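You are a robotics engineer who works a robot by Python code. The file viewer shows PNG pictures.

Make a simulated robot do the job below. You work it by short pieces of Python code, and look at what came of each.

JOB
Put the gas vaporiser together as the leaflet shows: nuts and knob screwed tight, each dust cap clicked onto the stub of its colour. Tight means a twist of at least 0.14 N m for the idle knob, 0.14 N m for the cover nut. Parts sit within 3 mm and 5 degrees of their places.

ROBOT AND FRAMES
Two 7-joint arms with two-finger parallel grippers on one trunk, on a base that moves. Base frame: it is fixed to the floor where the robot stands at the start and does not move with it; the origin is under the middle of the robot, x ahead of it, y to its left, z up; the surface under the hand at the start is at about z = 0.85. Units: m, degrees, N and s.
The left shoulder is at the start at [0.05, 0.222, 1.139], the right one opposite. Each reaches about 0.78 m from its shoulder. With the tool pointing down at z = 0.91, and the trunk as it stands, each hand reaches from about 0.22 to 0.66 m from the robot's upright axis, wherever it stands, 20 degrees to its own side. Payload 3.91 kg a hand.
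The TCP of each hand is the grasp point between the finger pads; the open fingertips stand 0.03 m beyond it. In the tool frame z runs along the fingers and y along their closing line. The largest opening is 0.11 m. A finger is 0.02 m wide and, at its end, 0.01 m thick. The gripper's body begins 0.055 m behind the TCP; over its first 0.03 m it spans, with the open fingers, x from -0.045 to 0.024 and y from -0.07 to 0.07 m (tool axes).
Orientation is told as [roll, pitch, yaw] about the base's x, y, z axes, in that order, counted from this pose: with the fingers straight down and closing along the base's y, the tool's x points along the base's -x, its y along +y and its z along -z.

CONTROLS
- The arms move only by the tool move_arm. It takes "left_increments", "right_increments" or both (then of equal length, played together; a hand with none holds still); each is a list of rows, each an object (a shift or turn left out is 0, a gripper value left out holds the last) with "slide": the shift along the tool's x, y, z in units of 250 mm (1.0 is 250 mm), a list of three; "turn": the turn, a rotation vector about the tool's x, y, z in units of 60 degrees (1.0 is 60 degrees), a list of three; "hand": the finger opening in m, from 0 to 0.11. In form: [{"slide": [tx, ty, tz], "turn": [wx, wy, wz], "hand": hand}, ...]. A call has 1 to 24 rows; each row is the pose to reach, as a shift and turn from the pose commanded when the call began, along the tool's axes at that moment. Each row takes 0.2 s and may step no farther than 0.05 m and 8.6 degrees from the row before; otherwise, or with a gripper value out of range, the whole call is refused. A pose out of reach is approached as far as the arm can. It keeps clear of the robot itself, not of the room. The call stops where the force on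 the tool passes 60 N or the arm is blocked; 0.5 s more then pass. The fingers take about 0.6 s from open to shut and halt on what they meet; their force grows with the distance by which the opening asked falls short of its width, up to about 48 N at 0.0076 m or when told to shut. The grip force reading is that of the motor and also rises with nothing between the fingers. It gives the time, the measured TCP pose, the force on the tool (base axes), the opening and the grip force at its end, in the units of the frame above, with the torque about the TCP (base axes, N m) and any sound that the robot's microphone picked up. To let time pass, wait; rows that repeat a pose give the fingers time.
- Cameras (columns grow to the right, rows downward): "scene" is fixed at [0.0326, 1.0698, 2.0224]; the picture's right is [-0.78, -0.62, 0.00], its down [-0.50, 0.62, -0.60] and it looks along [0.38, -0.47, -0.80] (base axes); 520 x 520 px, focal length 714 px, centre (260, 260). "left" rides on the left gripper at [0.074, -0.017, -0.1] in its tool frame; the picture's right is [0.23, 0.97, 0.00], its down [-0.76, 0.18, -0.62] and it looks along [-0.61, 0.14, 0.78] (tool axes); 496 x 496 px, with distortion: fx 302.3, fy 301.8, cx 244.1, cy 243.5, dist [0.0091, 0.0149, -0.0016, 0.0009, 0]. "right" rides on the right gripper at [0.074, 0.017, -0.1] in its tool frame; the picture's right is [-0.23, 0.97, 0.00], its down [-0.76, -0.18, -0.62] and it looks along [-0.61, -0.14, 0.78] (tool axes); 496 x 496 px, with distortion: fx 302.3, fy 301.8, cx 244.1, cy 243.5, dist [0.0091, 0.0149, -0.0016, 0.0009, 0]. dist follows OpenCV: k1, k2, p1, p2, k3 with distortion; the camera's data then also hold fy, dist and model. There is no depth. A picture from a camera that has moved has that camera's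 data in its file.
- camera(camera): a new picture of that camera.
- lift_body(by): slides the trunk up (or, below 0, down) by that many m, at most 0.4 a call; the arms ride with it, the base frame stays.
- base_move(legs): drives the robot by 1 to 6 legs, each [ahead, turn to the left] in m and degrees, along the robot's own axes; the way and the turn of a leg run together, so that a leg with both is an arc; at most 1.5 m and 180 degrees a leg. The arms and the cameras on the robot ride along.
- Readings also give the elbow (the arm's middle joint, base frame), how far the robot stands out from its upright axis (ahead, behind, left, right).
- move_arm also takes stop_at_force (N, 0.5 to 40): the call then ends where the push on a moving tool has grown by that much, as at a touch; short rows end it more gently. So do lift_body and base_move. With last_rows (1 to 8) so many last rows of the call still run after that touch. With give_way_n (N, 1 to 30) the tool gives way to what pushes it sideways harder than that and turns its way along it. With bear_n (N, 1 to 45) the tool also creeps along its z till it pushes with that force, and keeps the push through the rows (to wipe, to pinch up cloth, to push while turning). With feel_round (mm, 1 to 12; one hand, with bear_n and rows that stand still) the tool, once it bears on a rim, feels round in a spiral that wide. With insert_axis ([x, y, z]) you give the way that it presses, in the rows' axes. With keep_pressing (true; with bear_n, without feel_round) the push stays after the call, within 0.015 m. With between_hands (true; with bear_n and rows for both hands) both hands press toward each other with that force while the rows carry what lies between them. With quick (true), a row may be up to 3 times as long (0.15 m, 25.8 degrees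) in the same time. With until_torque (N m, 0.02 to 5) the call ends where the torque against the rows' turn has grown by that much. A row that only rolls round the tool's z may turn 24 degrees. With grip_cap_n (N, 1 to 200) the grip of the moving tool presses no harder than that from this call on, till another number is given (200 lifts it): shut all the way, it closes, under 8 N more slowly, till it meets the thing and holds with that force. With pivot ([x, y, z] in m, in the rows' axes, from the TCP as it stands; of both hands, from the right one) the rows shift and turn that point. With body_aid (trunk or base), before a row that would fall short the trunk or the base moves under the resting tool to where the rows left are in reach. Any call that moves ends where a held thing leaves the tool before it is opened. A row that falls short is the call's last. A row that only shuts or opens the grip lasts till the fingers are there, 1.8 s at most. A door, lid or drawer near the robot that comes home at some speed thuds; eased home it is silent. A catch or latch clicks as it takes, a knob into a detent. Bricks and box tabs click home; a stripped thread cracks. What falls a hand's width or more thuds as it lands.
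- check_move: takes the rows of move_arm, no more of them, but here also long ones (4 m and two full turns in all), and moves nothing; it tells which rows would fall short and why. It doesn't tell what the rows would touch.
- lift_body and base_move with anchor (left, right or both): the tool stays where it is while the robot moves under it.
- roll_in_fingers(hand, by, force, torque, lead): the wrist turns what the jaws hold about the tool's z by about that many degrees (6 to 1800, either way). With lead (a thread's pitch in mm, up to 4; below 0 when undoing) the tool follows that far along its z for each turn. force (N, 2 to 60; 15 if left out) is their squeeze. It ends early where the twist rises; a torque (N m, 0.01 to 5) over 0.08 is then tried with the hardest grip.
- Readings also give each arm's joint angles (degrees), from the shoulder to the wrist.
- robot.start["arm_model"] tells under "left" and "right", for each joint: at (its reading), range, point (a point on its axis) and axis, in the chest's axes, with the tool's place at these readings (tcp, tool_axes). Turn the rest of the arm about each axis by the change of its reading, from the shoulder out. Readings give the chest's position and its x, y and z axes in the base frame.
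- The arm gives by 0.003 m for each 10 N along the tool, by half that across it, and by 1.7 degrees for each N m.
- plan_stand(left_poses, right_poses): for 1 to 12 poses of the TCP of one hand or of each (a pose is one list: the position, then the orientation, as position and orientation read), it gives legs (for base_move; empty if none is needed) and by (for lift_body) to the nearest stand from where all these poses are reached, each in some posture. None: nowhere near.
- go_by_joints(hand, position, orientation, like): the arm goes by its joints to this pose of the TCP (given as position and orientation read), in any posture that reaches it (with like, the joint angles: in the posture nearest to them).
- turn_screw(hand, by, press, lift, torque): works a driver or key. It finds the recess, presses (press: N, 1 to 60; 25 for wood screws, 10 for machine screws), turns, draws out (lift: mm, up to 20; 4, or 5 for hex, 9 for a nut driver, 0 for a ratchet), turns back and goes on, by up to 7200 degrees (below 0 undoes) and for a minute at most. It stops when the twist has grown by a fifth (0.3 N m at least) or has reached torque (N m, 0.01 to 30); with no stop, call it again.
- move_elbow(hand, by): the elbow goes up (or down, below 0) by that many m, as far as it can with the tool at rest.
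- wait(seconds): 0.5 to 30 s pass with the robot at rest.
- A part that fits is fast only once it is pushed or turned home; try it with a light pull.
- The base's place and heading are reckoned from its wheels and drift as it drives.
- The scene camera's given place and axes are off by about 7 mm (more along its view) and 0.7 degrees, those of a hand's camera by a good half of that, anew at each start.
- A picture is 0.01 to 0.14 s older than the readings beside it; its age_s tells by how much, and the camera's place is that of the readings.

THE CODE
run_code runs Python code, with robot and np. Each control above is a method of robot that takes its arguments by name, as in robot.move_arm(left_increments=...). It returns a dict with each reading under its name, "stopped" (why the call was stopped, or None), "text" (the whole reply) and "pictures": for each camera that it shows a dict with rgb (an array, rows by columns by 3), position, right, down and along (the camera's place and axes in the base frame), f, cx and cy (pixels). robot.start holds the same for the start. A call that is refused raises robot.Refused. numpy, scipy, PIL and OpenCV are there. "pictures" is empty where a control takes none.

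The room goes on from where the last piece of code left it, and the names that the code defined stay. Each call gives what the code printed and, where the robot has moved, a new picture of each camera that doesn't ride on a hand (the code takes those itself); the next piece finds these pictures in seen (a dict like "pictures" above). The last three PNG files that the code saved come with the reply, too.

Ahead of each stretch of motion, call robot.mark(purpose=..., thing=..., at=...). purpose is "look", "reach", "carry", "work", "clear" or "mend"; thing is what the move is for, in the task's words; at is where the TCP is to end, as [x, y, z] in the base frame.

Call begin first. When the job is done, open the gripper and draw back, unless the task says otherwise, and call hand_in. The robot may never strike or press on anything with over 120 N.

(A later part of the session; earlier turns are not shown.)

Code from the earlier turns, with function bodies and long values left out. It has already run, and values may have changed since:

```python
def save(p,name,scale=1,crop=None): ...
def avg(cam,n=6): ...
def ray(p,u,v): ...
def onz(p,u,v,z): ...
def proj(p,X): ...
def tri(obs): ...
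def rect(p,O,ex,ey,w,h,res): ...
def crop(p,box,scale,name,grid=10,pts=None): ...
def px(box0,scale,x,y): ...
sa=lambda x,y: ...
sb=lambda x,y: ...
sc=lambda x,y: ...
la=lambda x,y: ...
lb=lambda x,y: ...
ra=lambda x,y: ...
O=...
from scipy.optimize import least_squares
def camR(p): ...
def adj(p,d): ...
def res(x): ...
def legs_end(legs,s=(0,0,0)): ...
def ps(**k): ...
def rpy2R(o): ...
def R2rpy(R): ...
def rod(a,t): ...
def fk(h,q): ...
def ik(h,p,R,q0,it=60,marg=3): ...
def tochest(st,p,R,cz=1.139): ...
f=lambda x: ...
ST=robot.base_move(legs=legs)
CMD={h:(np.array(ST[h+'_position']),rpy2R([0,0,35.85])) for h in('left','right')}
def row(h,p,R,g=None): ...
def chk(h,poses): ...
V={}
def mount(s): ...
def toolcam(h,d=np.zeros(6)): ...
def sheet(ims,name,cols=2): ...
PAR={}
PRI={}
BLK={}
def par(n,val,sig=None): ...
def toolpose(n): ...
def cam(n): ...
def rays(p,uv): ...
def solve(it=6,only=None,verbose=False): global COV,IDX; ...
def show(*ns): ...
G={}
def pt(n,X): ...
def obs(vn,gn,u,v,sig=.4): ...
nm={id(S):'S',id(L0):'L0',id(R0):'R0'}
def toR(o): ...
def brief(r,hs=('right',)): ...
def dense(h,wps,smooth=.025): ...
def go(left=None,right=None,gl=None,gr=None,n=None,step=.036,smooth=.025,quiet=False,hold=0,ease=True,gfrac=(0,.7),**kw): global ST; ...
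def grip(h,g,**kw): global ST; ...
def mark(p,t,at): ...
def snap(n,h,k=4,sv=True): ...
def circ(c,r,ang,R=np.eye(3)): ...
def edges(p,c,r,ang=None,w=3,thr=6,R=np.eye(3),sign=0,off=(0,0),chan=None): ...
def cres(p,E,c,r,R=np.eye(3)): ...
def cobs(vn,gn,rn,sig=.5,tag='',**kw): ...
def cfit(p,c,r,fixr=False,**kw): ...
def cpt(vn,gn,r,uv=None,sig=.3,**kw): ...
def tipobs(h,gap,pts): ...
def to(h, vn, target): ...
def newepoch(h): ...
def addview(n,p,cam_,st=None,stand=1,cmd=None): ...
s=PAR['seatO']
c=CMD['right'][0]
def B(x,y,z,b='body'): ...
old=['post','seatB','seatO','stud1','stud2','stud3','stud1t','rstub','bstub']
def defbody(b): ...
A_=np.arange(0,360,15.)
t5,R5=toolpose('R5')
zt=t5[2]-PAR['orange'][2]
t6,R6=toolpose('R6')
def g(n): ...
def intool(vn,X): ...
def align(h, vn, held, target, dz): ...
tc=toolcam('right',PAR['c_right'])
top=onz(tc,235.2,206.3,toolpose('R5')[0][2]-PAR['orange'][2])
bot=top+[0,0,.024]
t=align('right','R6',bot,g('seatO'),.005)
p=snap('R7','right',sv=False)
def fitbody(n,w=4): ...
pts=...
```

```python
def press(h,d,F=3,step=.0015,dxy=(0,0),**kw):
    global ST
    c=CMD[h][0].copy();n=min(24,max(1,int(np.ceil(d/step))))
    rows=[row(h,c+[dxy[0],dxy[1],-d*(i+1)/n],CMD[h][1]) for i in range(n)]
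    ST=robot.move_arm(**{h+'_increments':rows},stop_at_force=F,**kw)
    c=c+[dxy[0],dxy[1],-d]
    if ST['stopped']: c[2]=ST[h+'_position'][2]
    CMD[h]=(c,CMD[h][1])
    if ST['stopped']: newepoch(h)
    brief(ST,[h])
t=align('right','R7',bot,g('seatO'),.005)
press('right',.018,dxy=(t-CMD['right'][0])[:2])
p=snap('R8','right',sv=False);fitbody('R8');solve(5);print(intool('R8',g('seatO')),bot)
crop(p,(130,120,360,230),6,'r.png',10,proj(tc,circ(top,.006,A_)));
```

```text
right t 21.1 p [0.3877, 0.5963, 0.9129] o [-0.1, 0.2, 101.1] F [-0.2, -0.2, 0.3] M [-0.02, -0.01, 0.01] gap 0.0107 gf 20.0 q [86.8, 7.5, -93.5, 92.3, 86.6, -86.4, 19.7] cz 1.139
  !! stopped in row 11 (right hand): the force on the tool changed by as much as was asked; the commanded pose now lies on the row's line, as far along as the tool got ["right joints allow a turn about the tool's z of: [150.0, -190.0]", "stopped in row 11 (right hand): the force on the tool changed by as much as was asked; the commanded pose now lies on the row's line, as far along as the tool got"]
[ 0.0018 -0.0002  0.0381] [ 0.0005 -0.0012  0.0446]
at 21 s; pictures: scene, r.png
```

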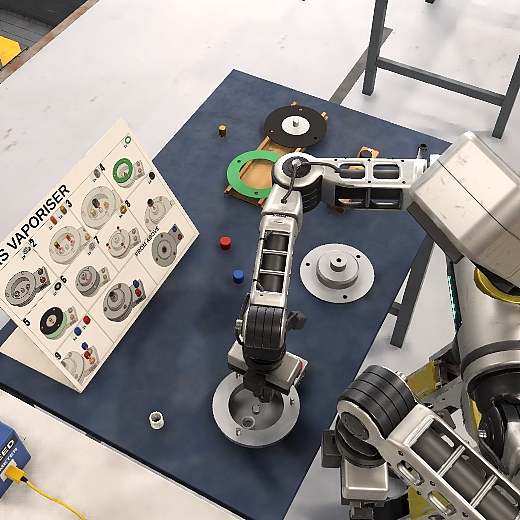

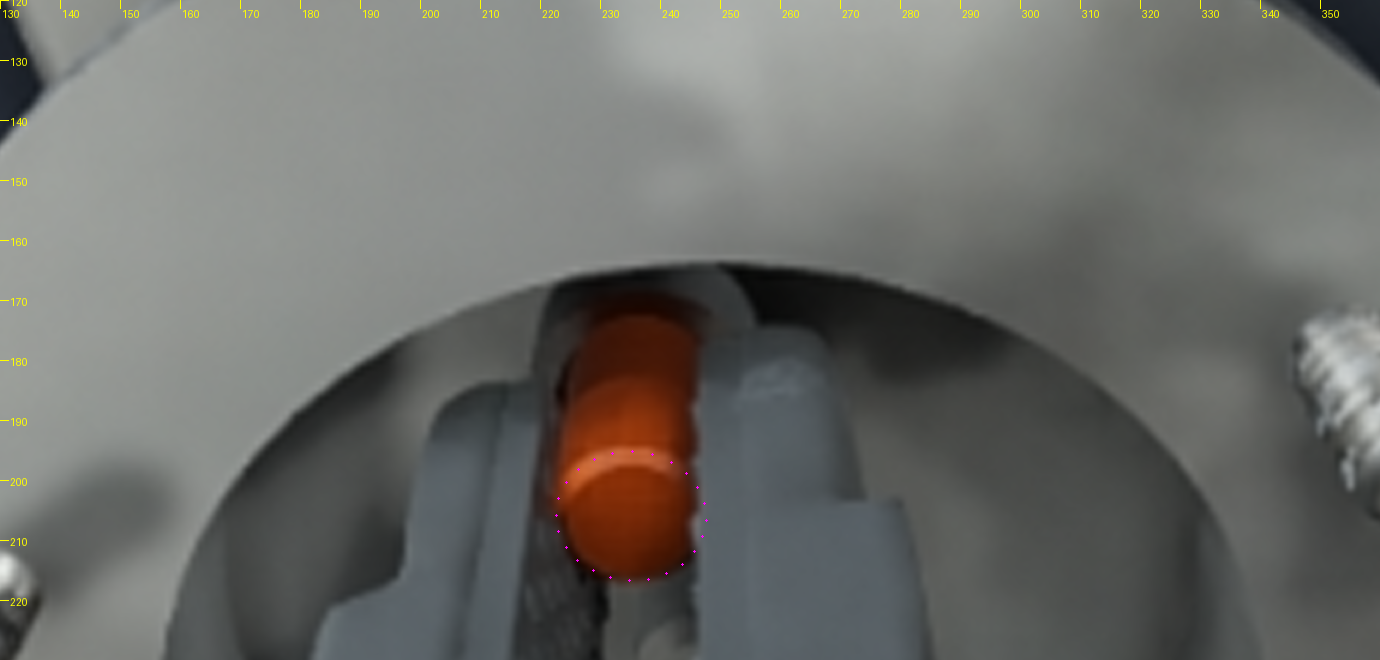

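```python
pl=snap('L3','left',sv=False);S2=avg('scene',4)
def gam(p,k=.6): return 255*(np.asarray(p['rgb'])/255)**k
sheet([crop(pl,(0,95,75,170),8,None),crop(S2,(235,360,310,435),8,None),crop(gam(V['R7']['p']),(205,150,270,215),9,None),crop(gam(V['R8']['p']),(205,150,270,215),9,None)],'a.png')
print(V['R8']['t'],V['R7']['t'],toolpose('R8')[0],toolpose('R7')[0])
```

```text
[0.3878 0.5963 0.912 ] [0.3877 0.5945 0.9219] [0.3881 0.5969 0.911 ] [0.3871 0.5956 0.9225]
at 21 s; pictures: a.png
```

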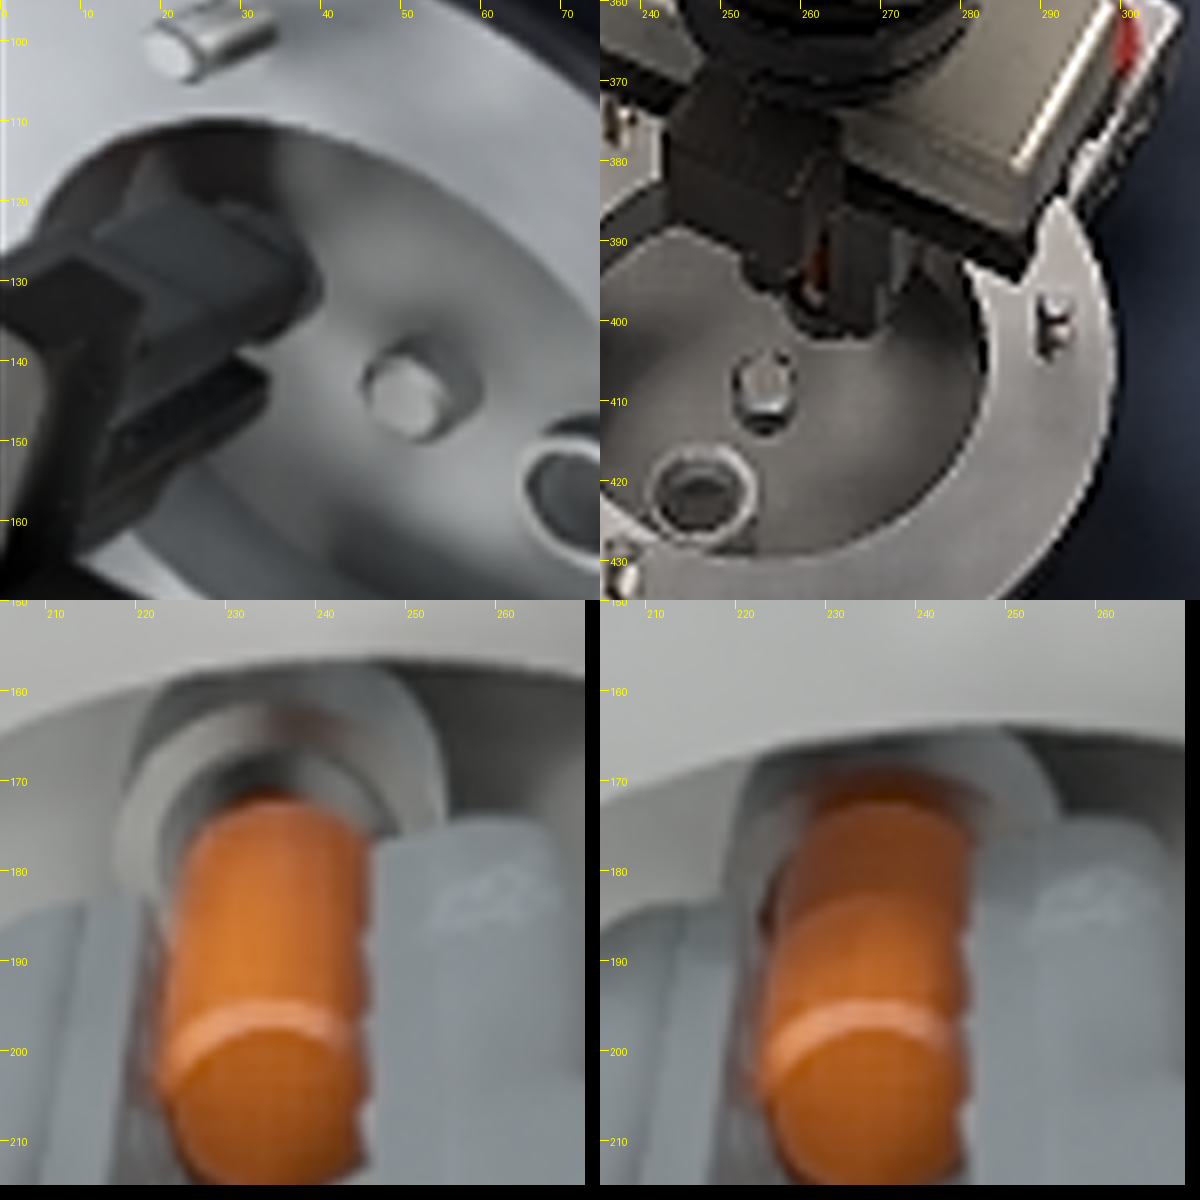

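```python
del BLK[('R2','o2')]
par('rpin',.006,.0001)
solve(10,verbose=True);show('orange','body','seat','c_right','covA','blue','spring')
tc=toolcam('right',PAR['c_right'])
for z in(.014,.016,.018,.0206):
    c,r=cfit(dict(tc,rgb=V['R7']['p']['rgb']),onz(tc,235.2,206.3,z),.006,w=2)
z=intool('R8',g('seatO'));print(z)
for zz in (z[2]-.002,z[2]): print(onz(tc,236,172.3,zz)-[.006,0,0])
# picture R4, fingers open: size of the pin
crop(gam(V['R4']['p']),(215,160,270,225),14,'a.png',5);
```

```text
bad ('R1', 'seatB', 'rsB', '') 2.3
  bad ('R6', 'seatO', 'rsOo', '') 4.6
  bad ('R7', 'fl', 'rin', '') 2.4
orange [0.336  0.4527 0.8711] +- [0.0006 0.0005 0.0013]
body [0.3835 0.6231 0.8911 1.7472] +- [0.0004 0.0005 0.0008 0.0025]
seat [ 0.0288  0.0293 -0.0171 -0.0155] +- [0.0002 0.0003 0.0004 0.0006]
c_right [ 0.0029  0.0011 -0.0037 -0.0028  0.0018 -0.0095] +- [0.0003 0.0004 0.0006 0.0017 0.0016 0.0014]
covA [0.439  0.2159 0.8551] +- [0.0012 0.001  0.0019]
blue [0.598  0.4126 0.8664] +- [0.0012 0.0008 0.0016]
spring [0.5081 0.7437 0.8724] +- [0.0009 0.0009 0.0013]
cfit [0.0047 0.0001 0.014 ] r 0.00591 n 41 med 0.26
cfit [ 0.0035 -0.0003  0.016 ] r 0.00601 n 41 med 0.22
cfit [ 0.0023 -0.0006  0.018 ] r 0.00612 n 42 med 0.28
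cfit [ 0.0007 -0.001   0.0206] r 0.00619 n 37 med 0.35
[ 0.0021 -0.0001  0.0373]
[0.0047 0.0013 0.0353]
[0.0038 0.001  0.0373]
at 21 s; pictures: a.png
```

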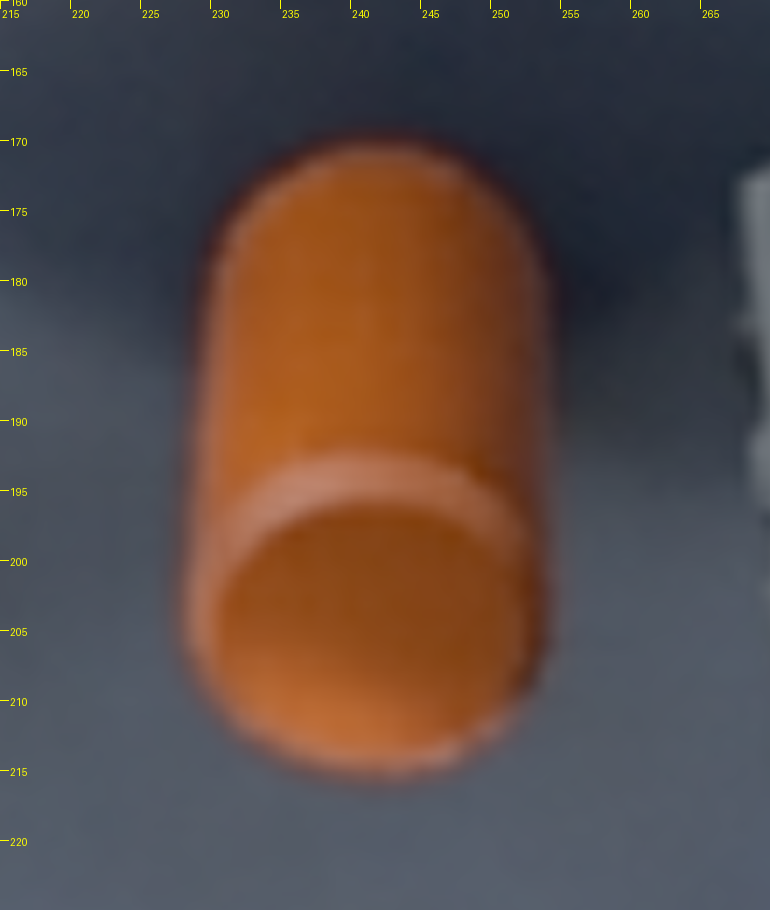

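```python
Rt=CMD['right'][1];c=CMD['right'][0]
mark('mend','orange pin',c+Rt@[-.0019,0,.011])
go(right=[(c+Rt@[-.0019,0,-.001],None)],n=1,quiet=True)
snap('R9','right',sv=False);fitbody('R9');solve(4);d=intool('R9',g('seatO'));print(d)
dd=Rt@[d[0]-.0041,d[1]+.0001,0];print(dd)
press('right',d[2]-.0305,dxy=dd[:2] if np.linalg.norm(dd)<.0012 else (0,0))
p=snap('R10','right',sv=False);fitbody('R10');solve(4);print(intool('R10',g('seatO')))
sheet([crop(gam(V['R9']['p']),(205,150,270,225),9,None),crop(gam(p),(205,150,270,225),9,None)],'a.png')
```

```text
[ 0.0035 -0.0008  0.0381]
[0.0006 0.0007 0.    ]
right t 23.0 p [0.3888, 0.5994, 0.9065] o [0.0, 0.1, 101.0] F [1.4, -0.4, 1.5] M [0.04, 0.01, 0.01] gap 0.0107 gf 19.6 q [86.2, 7.0, -93.8, 91.5, 86.1, -86.0, 19.4] cz 1.1391
  !! None ["right joints allow a turn about the tool's z of: [150.0, -190.0]"]
[0.0047 0.0002 0.0315]
at 23 s; pictures: scene, a.png
```

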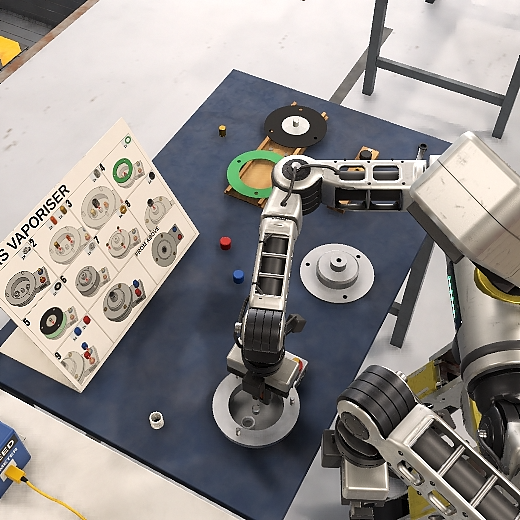

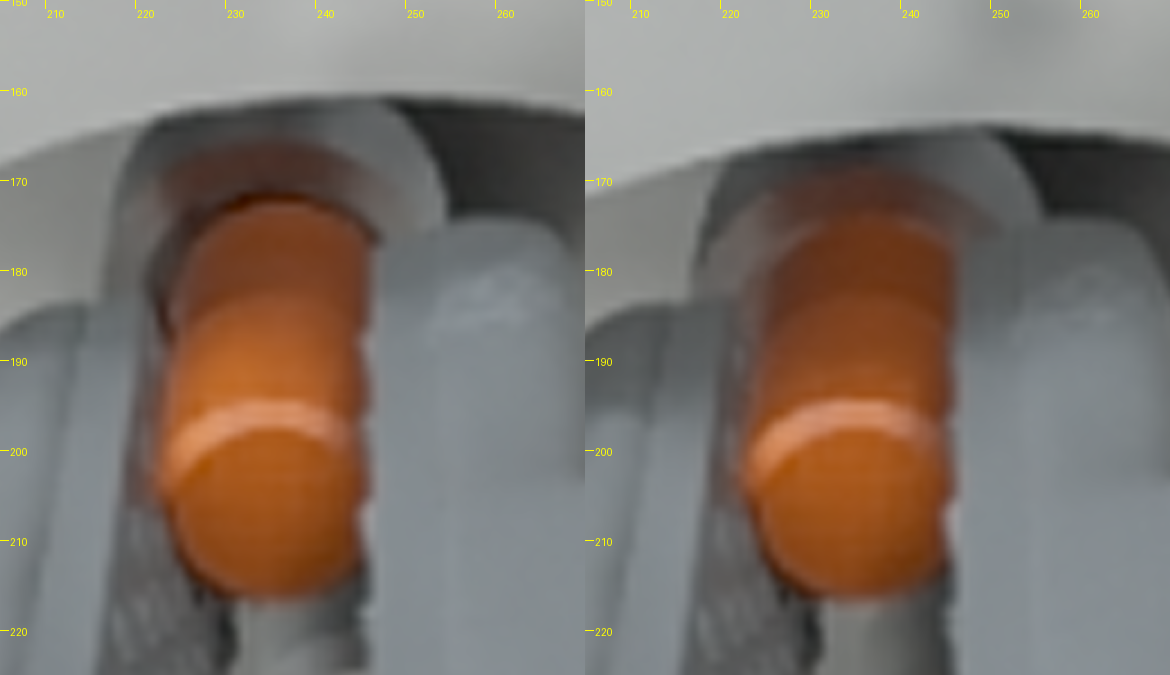

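```python
c=CMD['right'][0]
mark('clear','orange pin',c+[0,0,.06])
grip('right',.018)
p=snap('R11','right',sv=False)
go(right=[(c+[0,0,.06],None)],n=3)
p2=snap('R12','right');fitbody('R12');solve(4)
sheet([crop(gam(V['R10']['p']),(205,150,270,225),9,None),crop(gam(p),(205,150,270,225),9,None)],'a.png')
```

```text
right t 23.6 p [0.3888, 0.5995, 0.9065] o [0.0, 0.1, 101.0] F [1.0, -0.4, 2.7] M [0.02, 0.03, 0.02] gap 0.0176 gf 0.1 q [86.2, 7.0, -93.8, 91.5, 86.0, -86.0, 19.4] cz 1.1391
  !! None ['left_mean force: [0.33, -0.12, -0.17]', 'right_mean force: [0.51, -0.44, 2.71]', "right joints allow a turn about the tool's z of: [150.0, -190.0]"]
right t 24.7 p [0.3886, 0.5988, 0.9652] o [0.0, 0.1, 101.0] F [-0.6, 0.6, 0.9] M [-0.04, 0.03, -0.01] gap 0.0176 gf 0.1 q [91.2, 7.2, -88.4, 92.0, 91.2, -91.8, 19.5] cz 1.139
  !! None ["right joints allow a turn about the tool's z of: [150.0, -190.0]"]
at 25 s; pictures: scene, r.png, a.png
```

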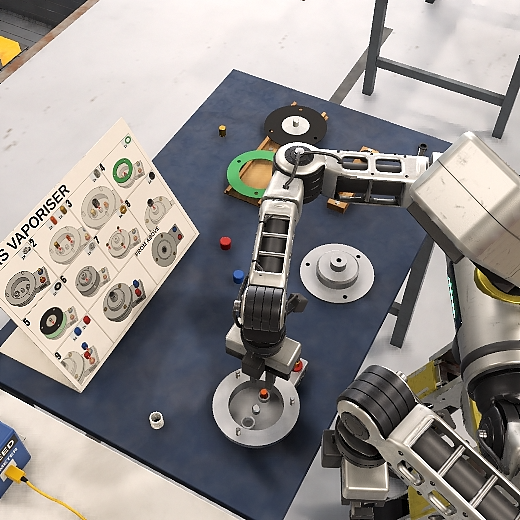

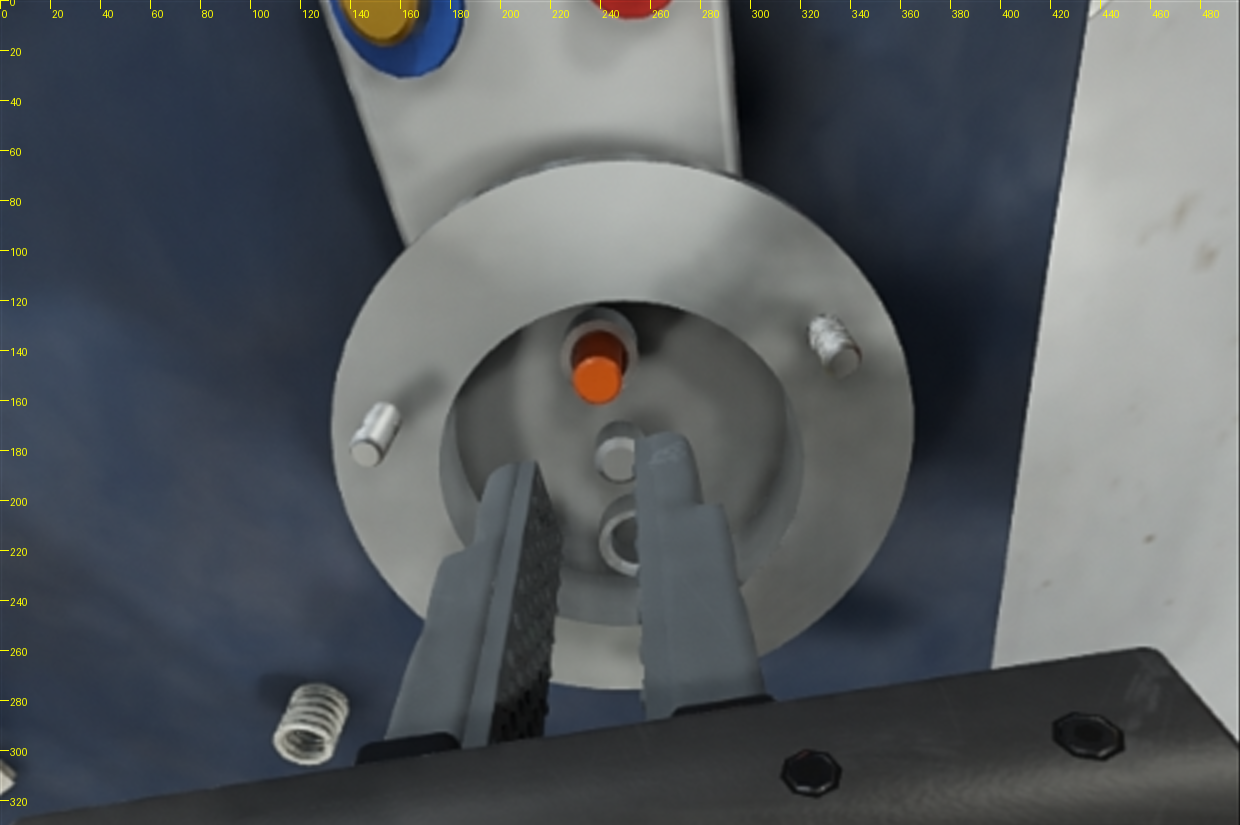

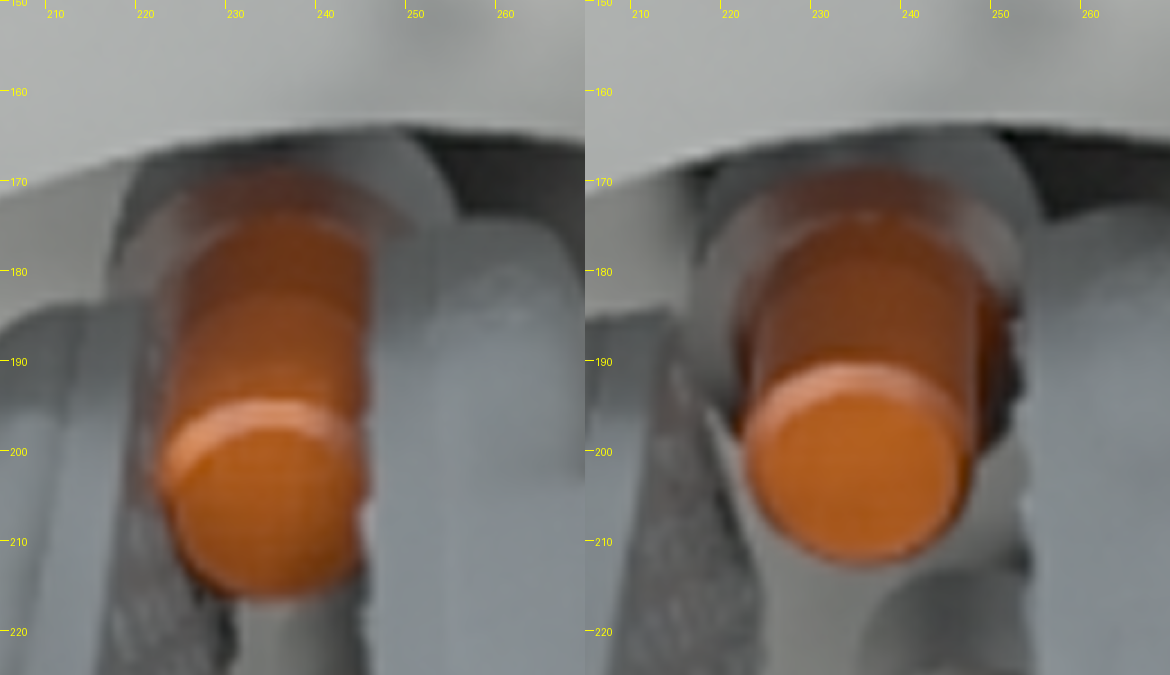

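```python
par('rpost',.0065,.001)
obs('R12','spring',121.7,295.2,.6)
cobs('R12','seatB','rsBo',ang=np.arange(100,175,4)-110,w=2,sign=-1,sig=1)
solve(6,verbose=True);show('body','seat','spring','orange','c_right','rsBo')
pt('brass',onz(cam('S'),*sb(132,223)[1:],.871));PRI['brass'][1][2]=.004;obs('S','brass',*sb(132,223)[1:]);b=PAR['brass'];print(b)
Rb=rpy2R([0,-24,-7])
pre=b-Rb@[0,0,.09]
chk('right',[([.45,.53,1.0],[0,-3,90]),(pre+[-.06,.05,.05],[0,-20,8]),(pre,Rb),(b-Rb@[0,0,.02],Rb)])
mark('reach','brass filter',b-Rb@[0,0,.02])
go(right=[([.44,.54,1.0],[0,-3,90]),(pre+[-.05,.04,.045],[0,-21,4]),(pre,Rb)],gr=.04,step=.04,smooth=.06)
snap('R13','right');print(proj(cam('R13'),b))
```

```text
bad ('R1', 'seatB', 'rsB', '') 2.5
  bad ('R6', 'seatO', 'rsOo', '') 4.6
  bad ('R7', 'fl', 'rin', '') 2.4
body [0.3835 0.623  0.8911 1.747 ] +- [0.0003 0.0004 0.0007 0.0025]
seat [ 0.0288  0.0294 -0.0171 -0.0156] +- [0.0002 0.0003 0.0004 0.0006]
spring [0.5088 0.7437 0.8711] +- [0.0008 0.0009 0.0012]
orange [0.3358 0.4527 0.8713] +- [0.0005 0.0005 0.0013]
c_right [ 0.0029  0.0011 -0.0036 -0.0026  0.0018 -0.0096] +- [0.0002 0.0004 0.0006 0.0014 0.0014 0.0014]
rsBo [0.0124] +- [0.0002]
[0.9008 0.1055 0.871 ]
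every row is in reach
right t 29.1 p [0.8648, 0.1094, 0.9504] o [0.2, -24.1, -7.2] F [1.1, -0.8, 0.2] M [0.0, 0.03, 0.04] gap 0.0398 gf 0.1 q [86.4, 72.4, -87.9, 60.3, 76.8, -67.8, 33.6] cz 1.1394
  !! None ["right joints allow a turn about the tool's z of: [140.0, -200.0]"]
[[241.3205 153.5484]]
at 29 s; pictures: scene, r.png
```

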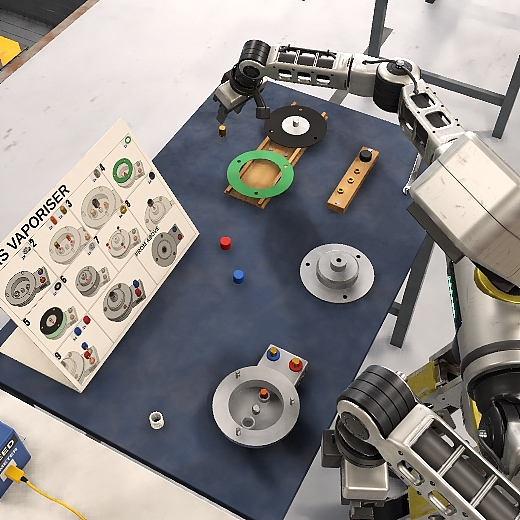

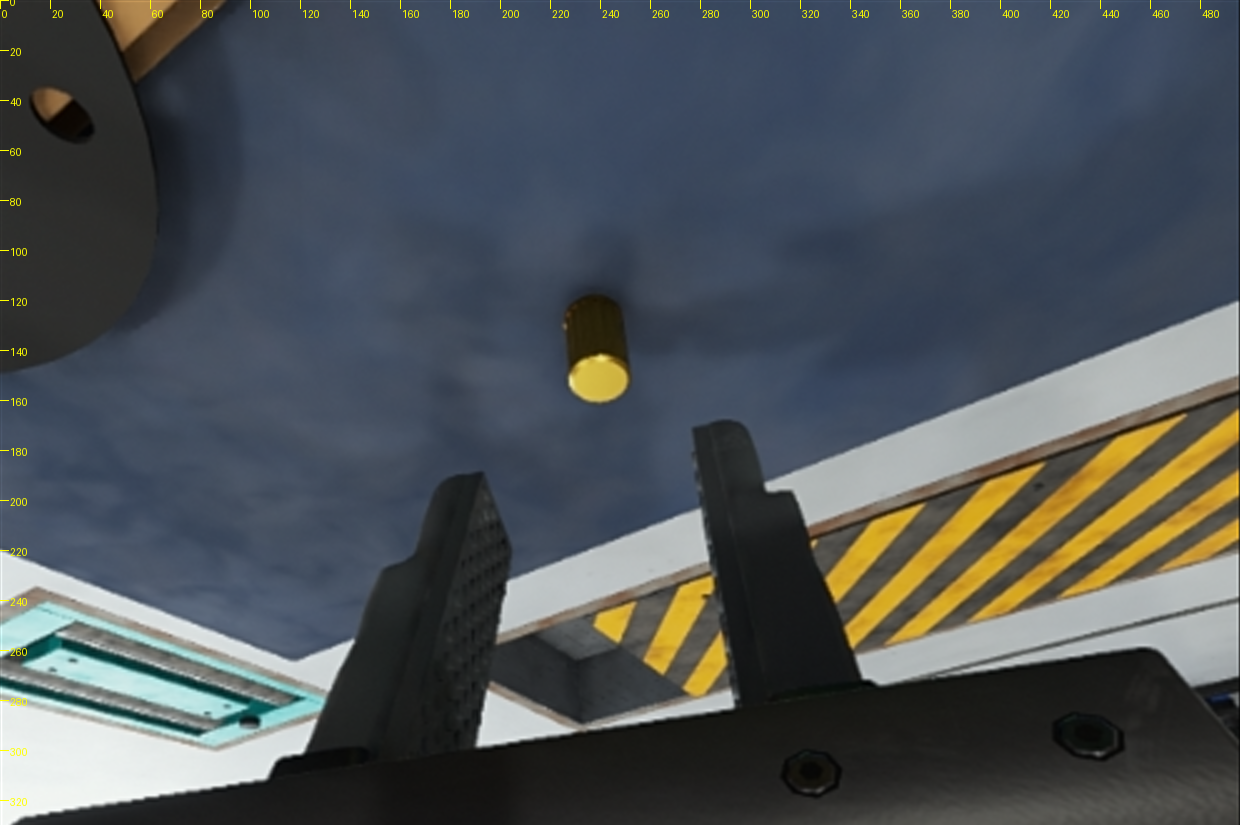

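```python
par('zt',.8494,.0008)
def cylfit(p,base,r,h,w=3,Rw=np.eye(3),free=(0,1,3,4),thr=3,pr=True):
    # base: centre of the bottom, Rw: axes of the cylinder; fits near bottom arc and far top arc
    x=np.r_[base,r,h];free=list(free)
    for it in range(3):
        d=Rw.T@(np.array(p['position'])-x[:3]);a=np.degrees(np.arctan2(d[1],d[0]))
        E1=edges(p,x[:3],x[3],a+np.arange(-84,85,6),w=w,thr=thr,R=Rw);E2=edges(p,x[:3]+Rw[:,2]*x[4],x[3],a+180+np.arange(-90,91,6),w=w,thr=thr,R=Rw);w=1.5
        def f(y):
            z=x.copy();z[free]=y
            return np.r_[cres(p,E1,z[:3],z[3],Rw),cres(p,E2,z[:3]+Rw[:,2]*z[4],z[3],Rw)]
        x[free]=least_squares(f,x[free],loss='cauchy',f_scale=.4,x_scale=.001).x
    if pr: print('cyl',x[:3],'r %.5f h %.4f'%(x[3],x[4]),len(E1),len(E2),'med %.2f'%np.median(np.abs(f(x[free]))))
    return x
def cylpts(p,x,Rw=np.eye(3)): return proj(p,np.vstack([circ(x[:3],x[3],A_,Rw),circ(x[:3]+Rw[:,2]*x[4],x[3],A_,Rw)]))
p=cam('R13');b0=onz(p,239.3,151,.8714);xb=cylfit(p,b0-[0,0,.022],.008,.022)
crop(gam(p),(210,105,270,170),14,'a.png',5,cylpts(p,xb));
```

```text
cyl [0.8981 0.1053 0.8494] r 0.00781 h 0.0225 29 31 med 0.13
at 29 s; pictures: a.png
```

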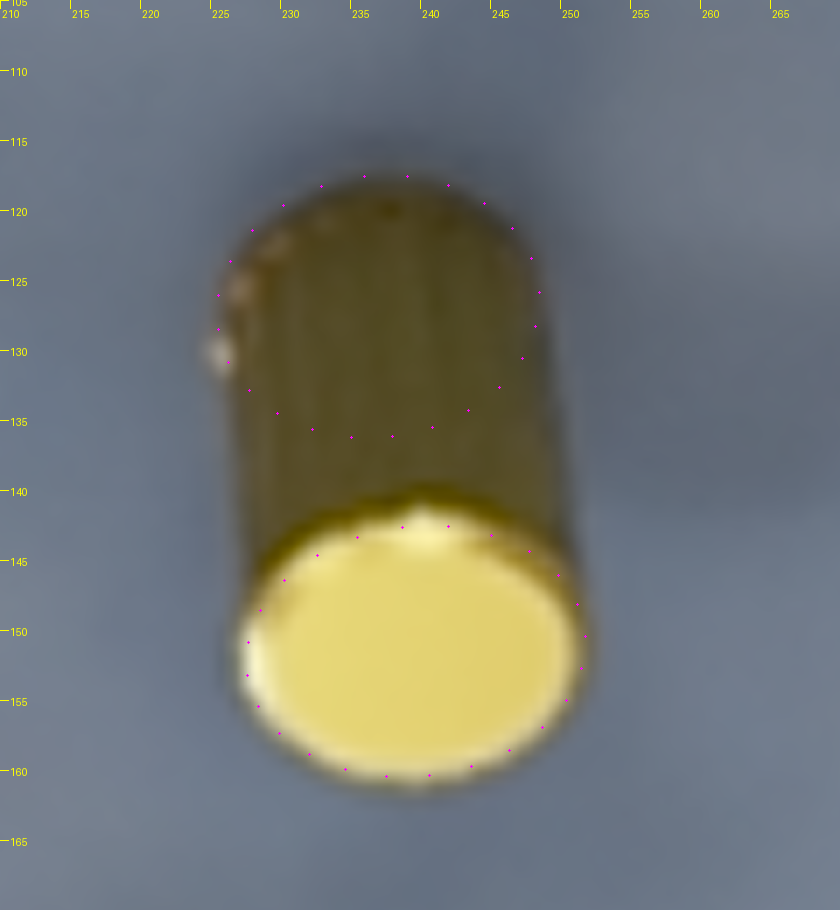

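```python
hb=np.array([.0085,0,.0433])
t=align('right','R13',hb,xb[:3],0)
go(right=[(t,None)],gr=.03,n=5)
snap('R14','right',sv=False);p=cam('R14');x14=cylfit(p,xb[:3],.008,.022,w=5);d=intool('R14',x14[:3]);print(d)
cylfit(p,x14[:3],.0079,.022,free=(0,1,2,4))
crop(gam(p),(190,145,290,235),10,'a.png',5,cylpts(p,x14));
```

```text
right t 30.6 p [0.8873, 0.1066, 0.8949] o [0.2, -24.1, -7.2] F [0.6, -0.6, -0.5] M [0.01, 0.0, -0.02] gap 0.0316 gf 0.1 q [78.4, 65.0, -87.3, 46.3, 80.9, -59.2, 27.8] cz 1.1394
  !! None ["right joints allow a turn about the tool's z of: [140.0, -200.0]"]
cyl [0.8986 0.1046 0.8494] r 0.00732 h 0.0237 24 31 med 0.17
[ 0.0078 -0.0007  0.0452]
cyl [0.9082 0.1017 0.8405] r 0.00790 h 0.0256 24 31 med 0.17
at 31 s; pictures: scene, a.png
```

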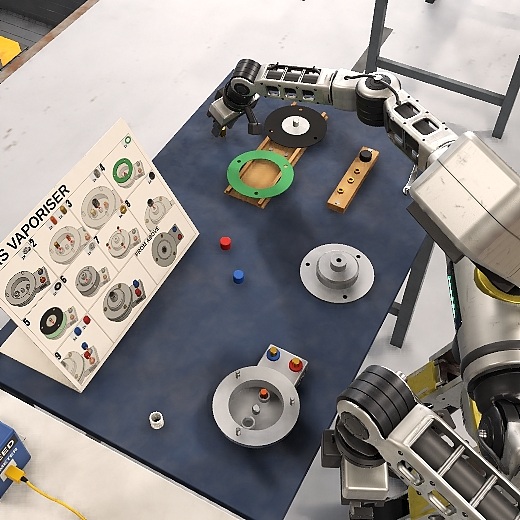

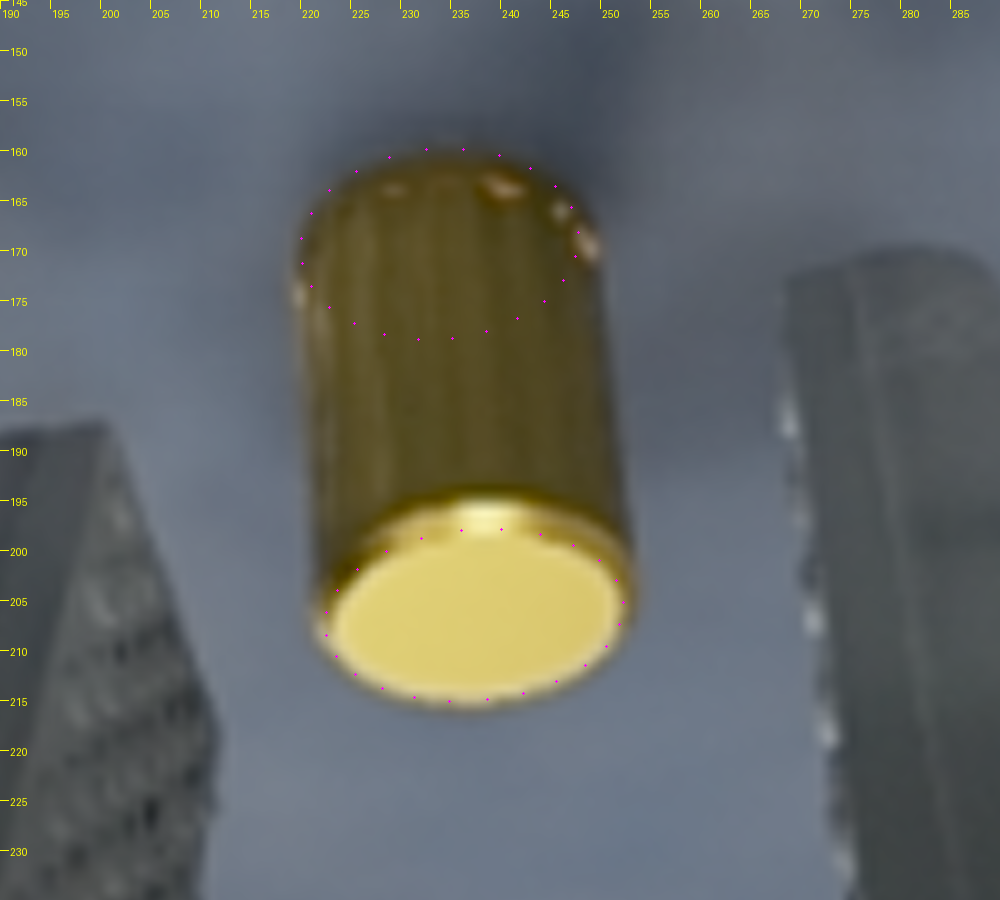

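```python
go(right=[(CMD['right'][0]+Rb@[0,-.0005,0]+[0,0,-.001],None)],n=1,gr=.023,quiet=True)
grip('right',0,grip_cap_n=22)
snap('R15','right',sv=False);p=cam('R15');x15=cylfit(p,x14[:3],.008,.023,w=3,free=(0,1,4));print(intool('R15',x15[:3]))
im1=crop(gam(p),(200,145,280,235),8,None,5,cylpts(p,x15))
assert .012<ST['right_finger_gap']<.0165
s=g('seatB');Rb2=rpy2R([0,-24,100]);hb=intool('R15',x15[:3]);end=s-Rb2@hb;c=CMD['right'][0]
chk('right',[(c+[-.01,0,.05],Rb),(end+[.06,-.06,.1],[0,-24,88]),(end+[0,0,.03],Rb2),(end-[0,0,.01],Rb2)])
mark('carry','brass filter',end-[0,0,.009])
go(right=[(c+[-.015,.005,.055],Rb),(end+[.06,-.05,.09],[0,-24,90]),(end+[.003,-.003,.062],Rb2),(end+[0,0,.03],Rb2)],step=.04,smooth=.04)
snap('R16','right');fitbody('R16',6);solve(5,verbose=True);print(intool('R16',g('seatB')))
sheet([im1,crop(gam(V['R16']['p']),(200,145,280,235),8,None,5,cylpts(p,x15))],'a.png')
```

```text
right t 32.1 p [0.8878, 0.1066, 0.8926] o [0.2, -24.2, -7.2] F [1.0, 1.3, -0.2] M [0.0, 0.01, 0.01] gap 0.0145 gf 23.3 q [78.3, 65.0, -87.3, 46.2, 80.9, -59.0, 27.8] cz 1.1394
  !! None ['left_mean force: [0.02, -0.17, 0.01]', 'right_mean force: [-0.22, 0.0, -0.16]', "right joints allow a turn about the tool's z of: [140.0, -200.0]"]
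cyl [0.8991 0.1053 0.8494] r 0.00800 h 0.0225 28 21 med 0.16
[0.0074 0.0001 0.0438]
every row is in reach
right t 37.2 p [0.3807, 0.6423, 0.9449] o [-0.1, -23.9, 100.0] F [-1.0, -0.5, 0.5] M [0.0, -0.02, -0.01] gap 0.0146 gf 24.0 q [85.9, 13.6, -89.5, 100.5, 76.2, -68.3, 24.6] cz 1.1396
  !! None ["right joints allow a turn about the tool's z of: [180.0, -190.0]"]
  bad ('R1', 'seatB', 'rsB', '') 2.5
  bad ('R6', 'seatO', 'rsOo', '') 4.6
  bad ('R7', 'fl', 'rin', '') 2.4
[0.0191 0.0002 0.0691]
at 37 s; pictures: scene, r.png, a.png
```

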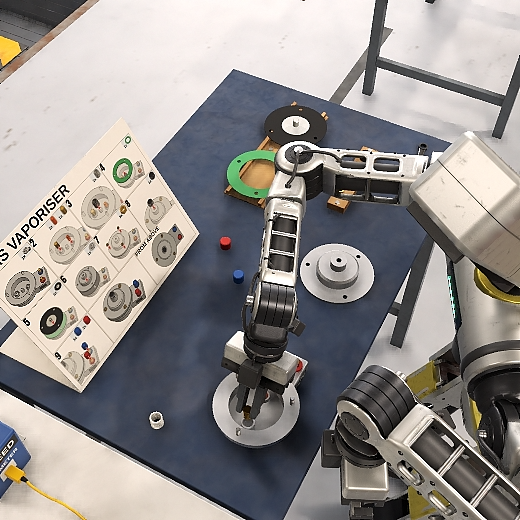

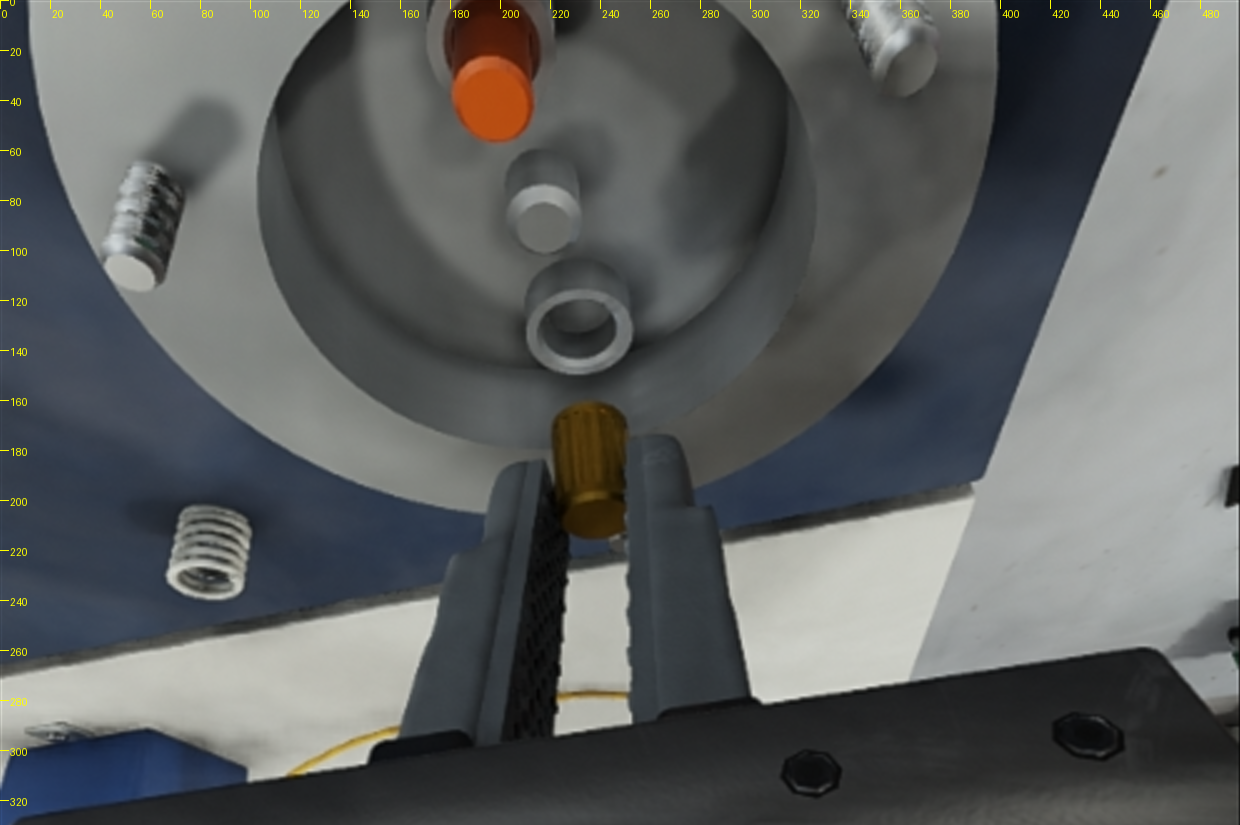

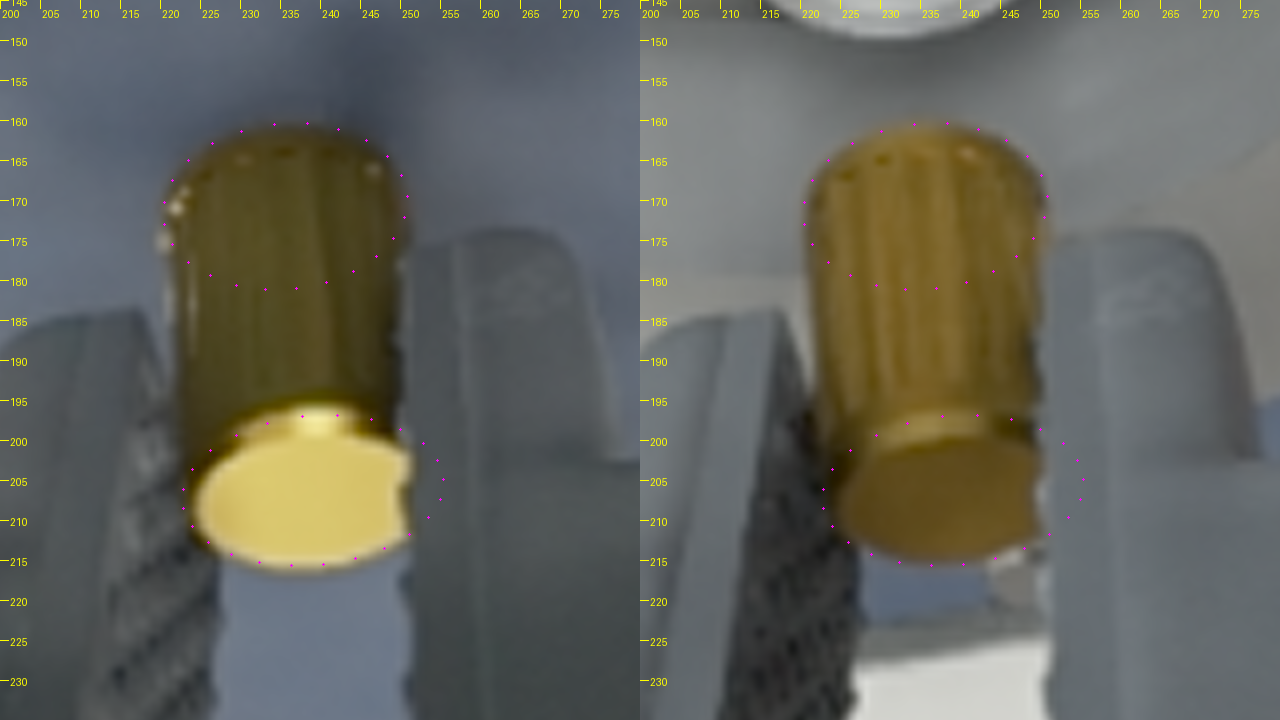

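```python
par('rpostt',.005,.001);par('rstt',.003,.001)
cobs('R16','seatB','rsBo',w=2,sign=-1,sig=.8);cobs('R16','seatB','rsB',w=2,sign=1,sig=.8)
cobs('R16','post','rpostt',w=2,ang=np.arange(200,360,8),sign=1,sig=1);cobs('R16','post','rpostt',w=2,ang=np.arange(50,140,8),sign=-1,sig=1,tag='far')
obs('R16','stud3t',130/2.5,272/2.5,.8);obs('R16','stud1t',910/2.5,71/2.5,.8);obs('R16','spring',205.5/2.5,579/2.5,.5)
for k in [('R6','seatO','rsOo',''),('R1','seatB','rsB','')]: BLK.pop(k)
cpt('R13','brass',.0075,(239.3,151.3),w=2);cpt('R14','brass',.0075,(237.3,205.5),w=2)
solve(8,verbose=True);show('body','seat','stud','spring','brass','orange','c_right','rsBo','rsB','rpostt','rout','rin','e_right2')
x15=cylfit(cam('R15'),x15[:3],.008,.023,w=2,free=(0,1,4));hb=intool('R15',x15[:3]);print(hb)
t=align('right','R16',hb,g('seatB'),.005);print(t-CMD['right'][0])
p=cam('R16');crop(p,(20,0,400,250),3.5,'b.png',20,proj(p,np.vstack([circ(g('seatB'),PAR['rsBo'][0],A_),circ(g('seatB'),PAR['rsB'][0],A_),circ(g('seatB')-[0,0,.01],PAR['rsB'][0],A_),circ(g('post'),.005,A_),circ(g('stud1t'),.003,A_),circ(g('stud3t'),.003,A_),circ(g('stud3'),.004,A_),circ(g('stud2t'),.003,A_)])))
go(right=[(t,None)],n=4)
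snap('R17','right',sv=False);fitbody('R17');solve(4)
print(align('right','R17',hb,g('seatB'),0)-CMD['right'][0])
p=cam('R17');crop(gam(p),(195,125,285,225),10,'a.png',5,proj(p,circ(g('seatB'),PAR['rsB'][0],A_)));
```

```text
few R16 post
few R16 post
cfit [0.899  0.1056 0.871 ] r 0.00806 n 45 med 0.22
cfit [0.9022 0.1043 0.871 ] r 0.00731 n 45 med 0.15
  bad ('R7', 'fl', 'rin', '') 2.4
  bad ('R16', 'seatB', 'rsBo', '') 2.2
  bad ('R16', 'seatB', 'rsB', '') 7.6
body [0.3835 0.6228 0.8913 1.743 ] +- [0.0003 0.0004 0.0006 0.0021]
seat [ 0.0291  0.0294 -0.0169 -0.0154] +- [0.0002 0.0002 0.0003 0.0006]
stud [0.0622 0.0197] +- [0.0002 0.0003]
spring [0.5088 0.7429 0.8725] +- [0.0007 0.0008 0.0009]
brass [0.8952 0.1066 0.8756] +- [0.002  0.0008 0.0017]
orange [0.3354 0.4527 0.8717] +- [0.0005 0.0005 0.0013]
c_right [ 0.003   0.0012 -0.0039 -0.0024  0.0012 -0.0087] +- [0.0002 0.0003 0.0005 0.0013 0.0013 0.0012]
rsBo [0.0122] +- [0.0001]
rsB [0.0083] +- [0.0001]
rpostt [0.005] +- [0.001]
rout [0.0751] +- [0.0002]
rin [0.048] +- [0.0001]
e_right2 [-0.0002  0.0003 -0.0016  0.0004 -0.0004 -0.0003] +- [0.0003 0.0003 0.0003 0.0007 0.0007 0.0007]
cyl [0.8992 0.1056 0.8494] r 0.00800 h 0.0226 28 21 med 0.17
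[0.0074 0.0001 0.044 ]
[ 0.0001 -0.0004 -0.0226]
right t 38.4 p [0.3806, 0.6416, 0.9236] o [0.0, -24.0, 100.0] F [0.1, 1.1, -0.2] M [-0.01, -0.01, -0.01] gap 0.0146 gf 23.6 q [84.5, 13.5, -91.9, 100.3, 74.2, -65.8, 25.1] cz 1.139
  !! None ["right joints allow a turn about the tool's z of: [190.0, -200.0]"]
[ 0.0004  0.0001 -0.0062]
at 38 s; pictures: scene, b.png, a.png
```

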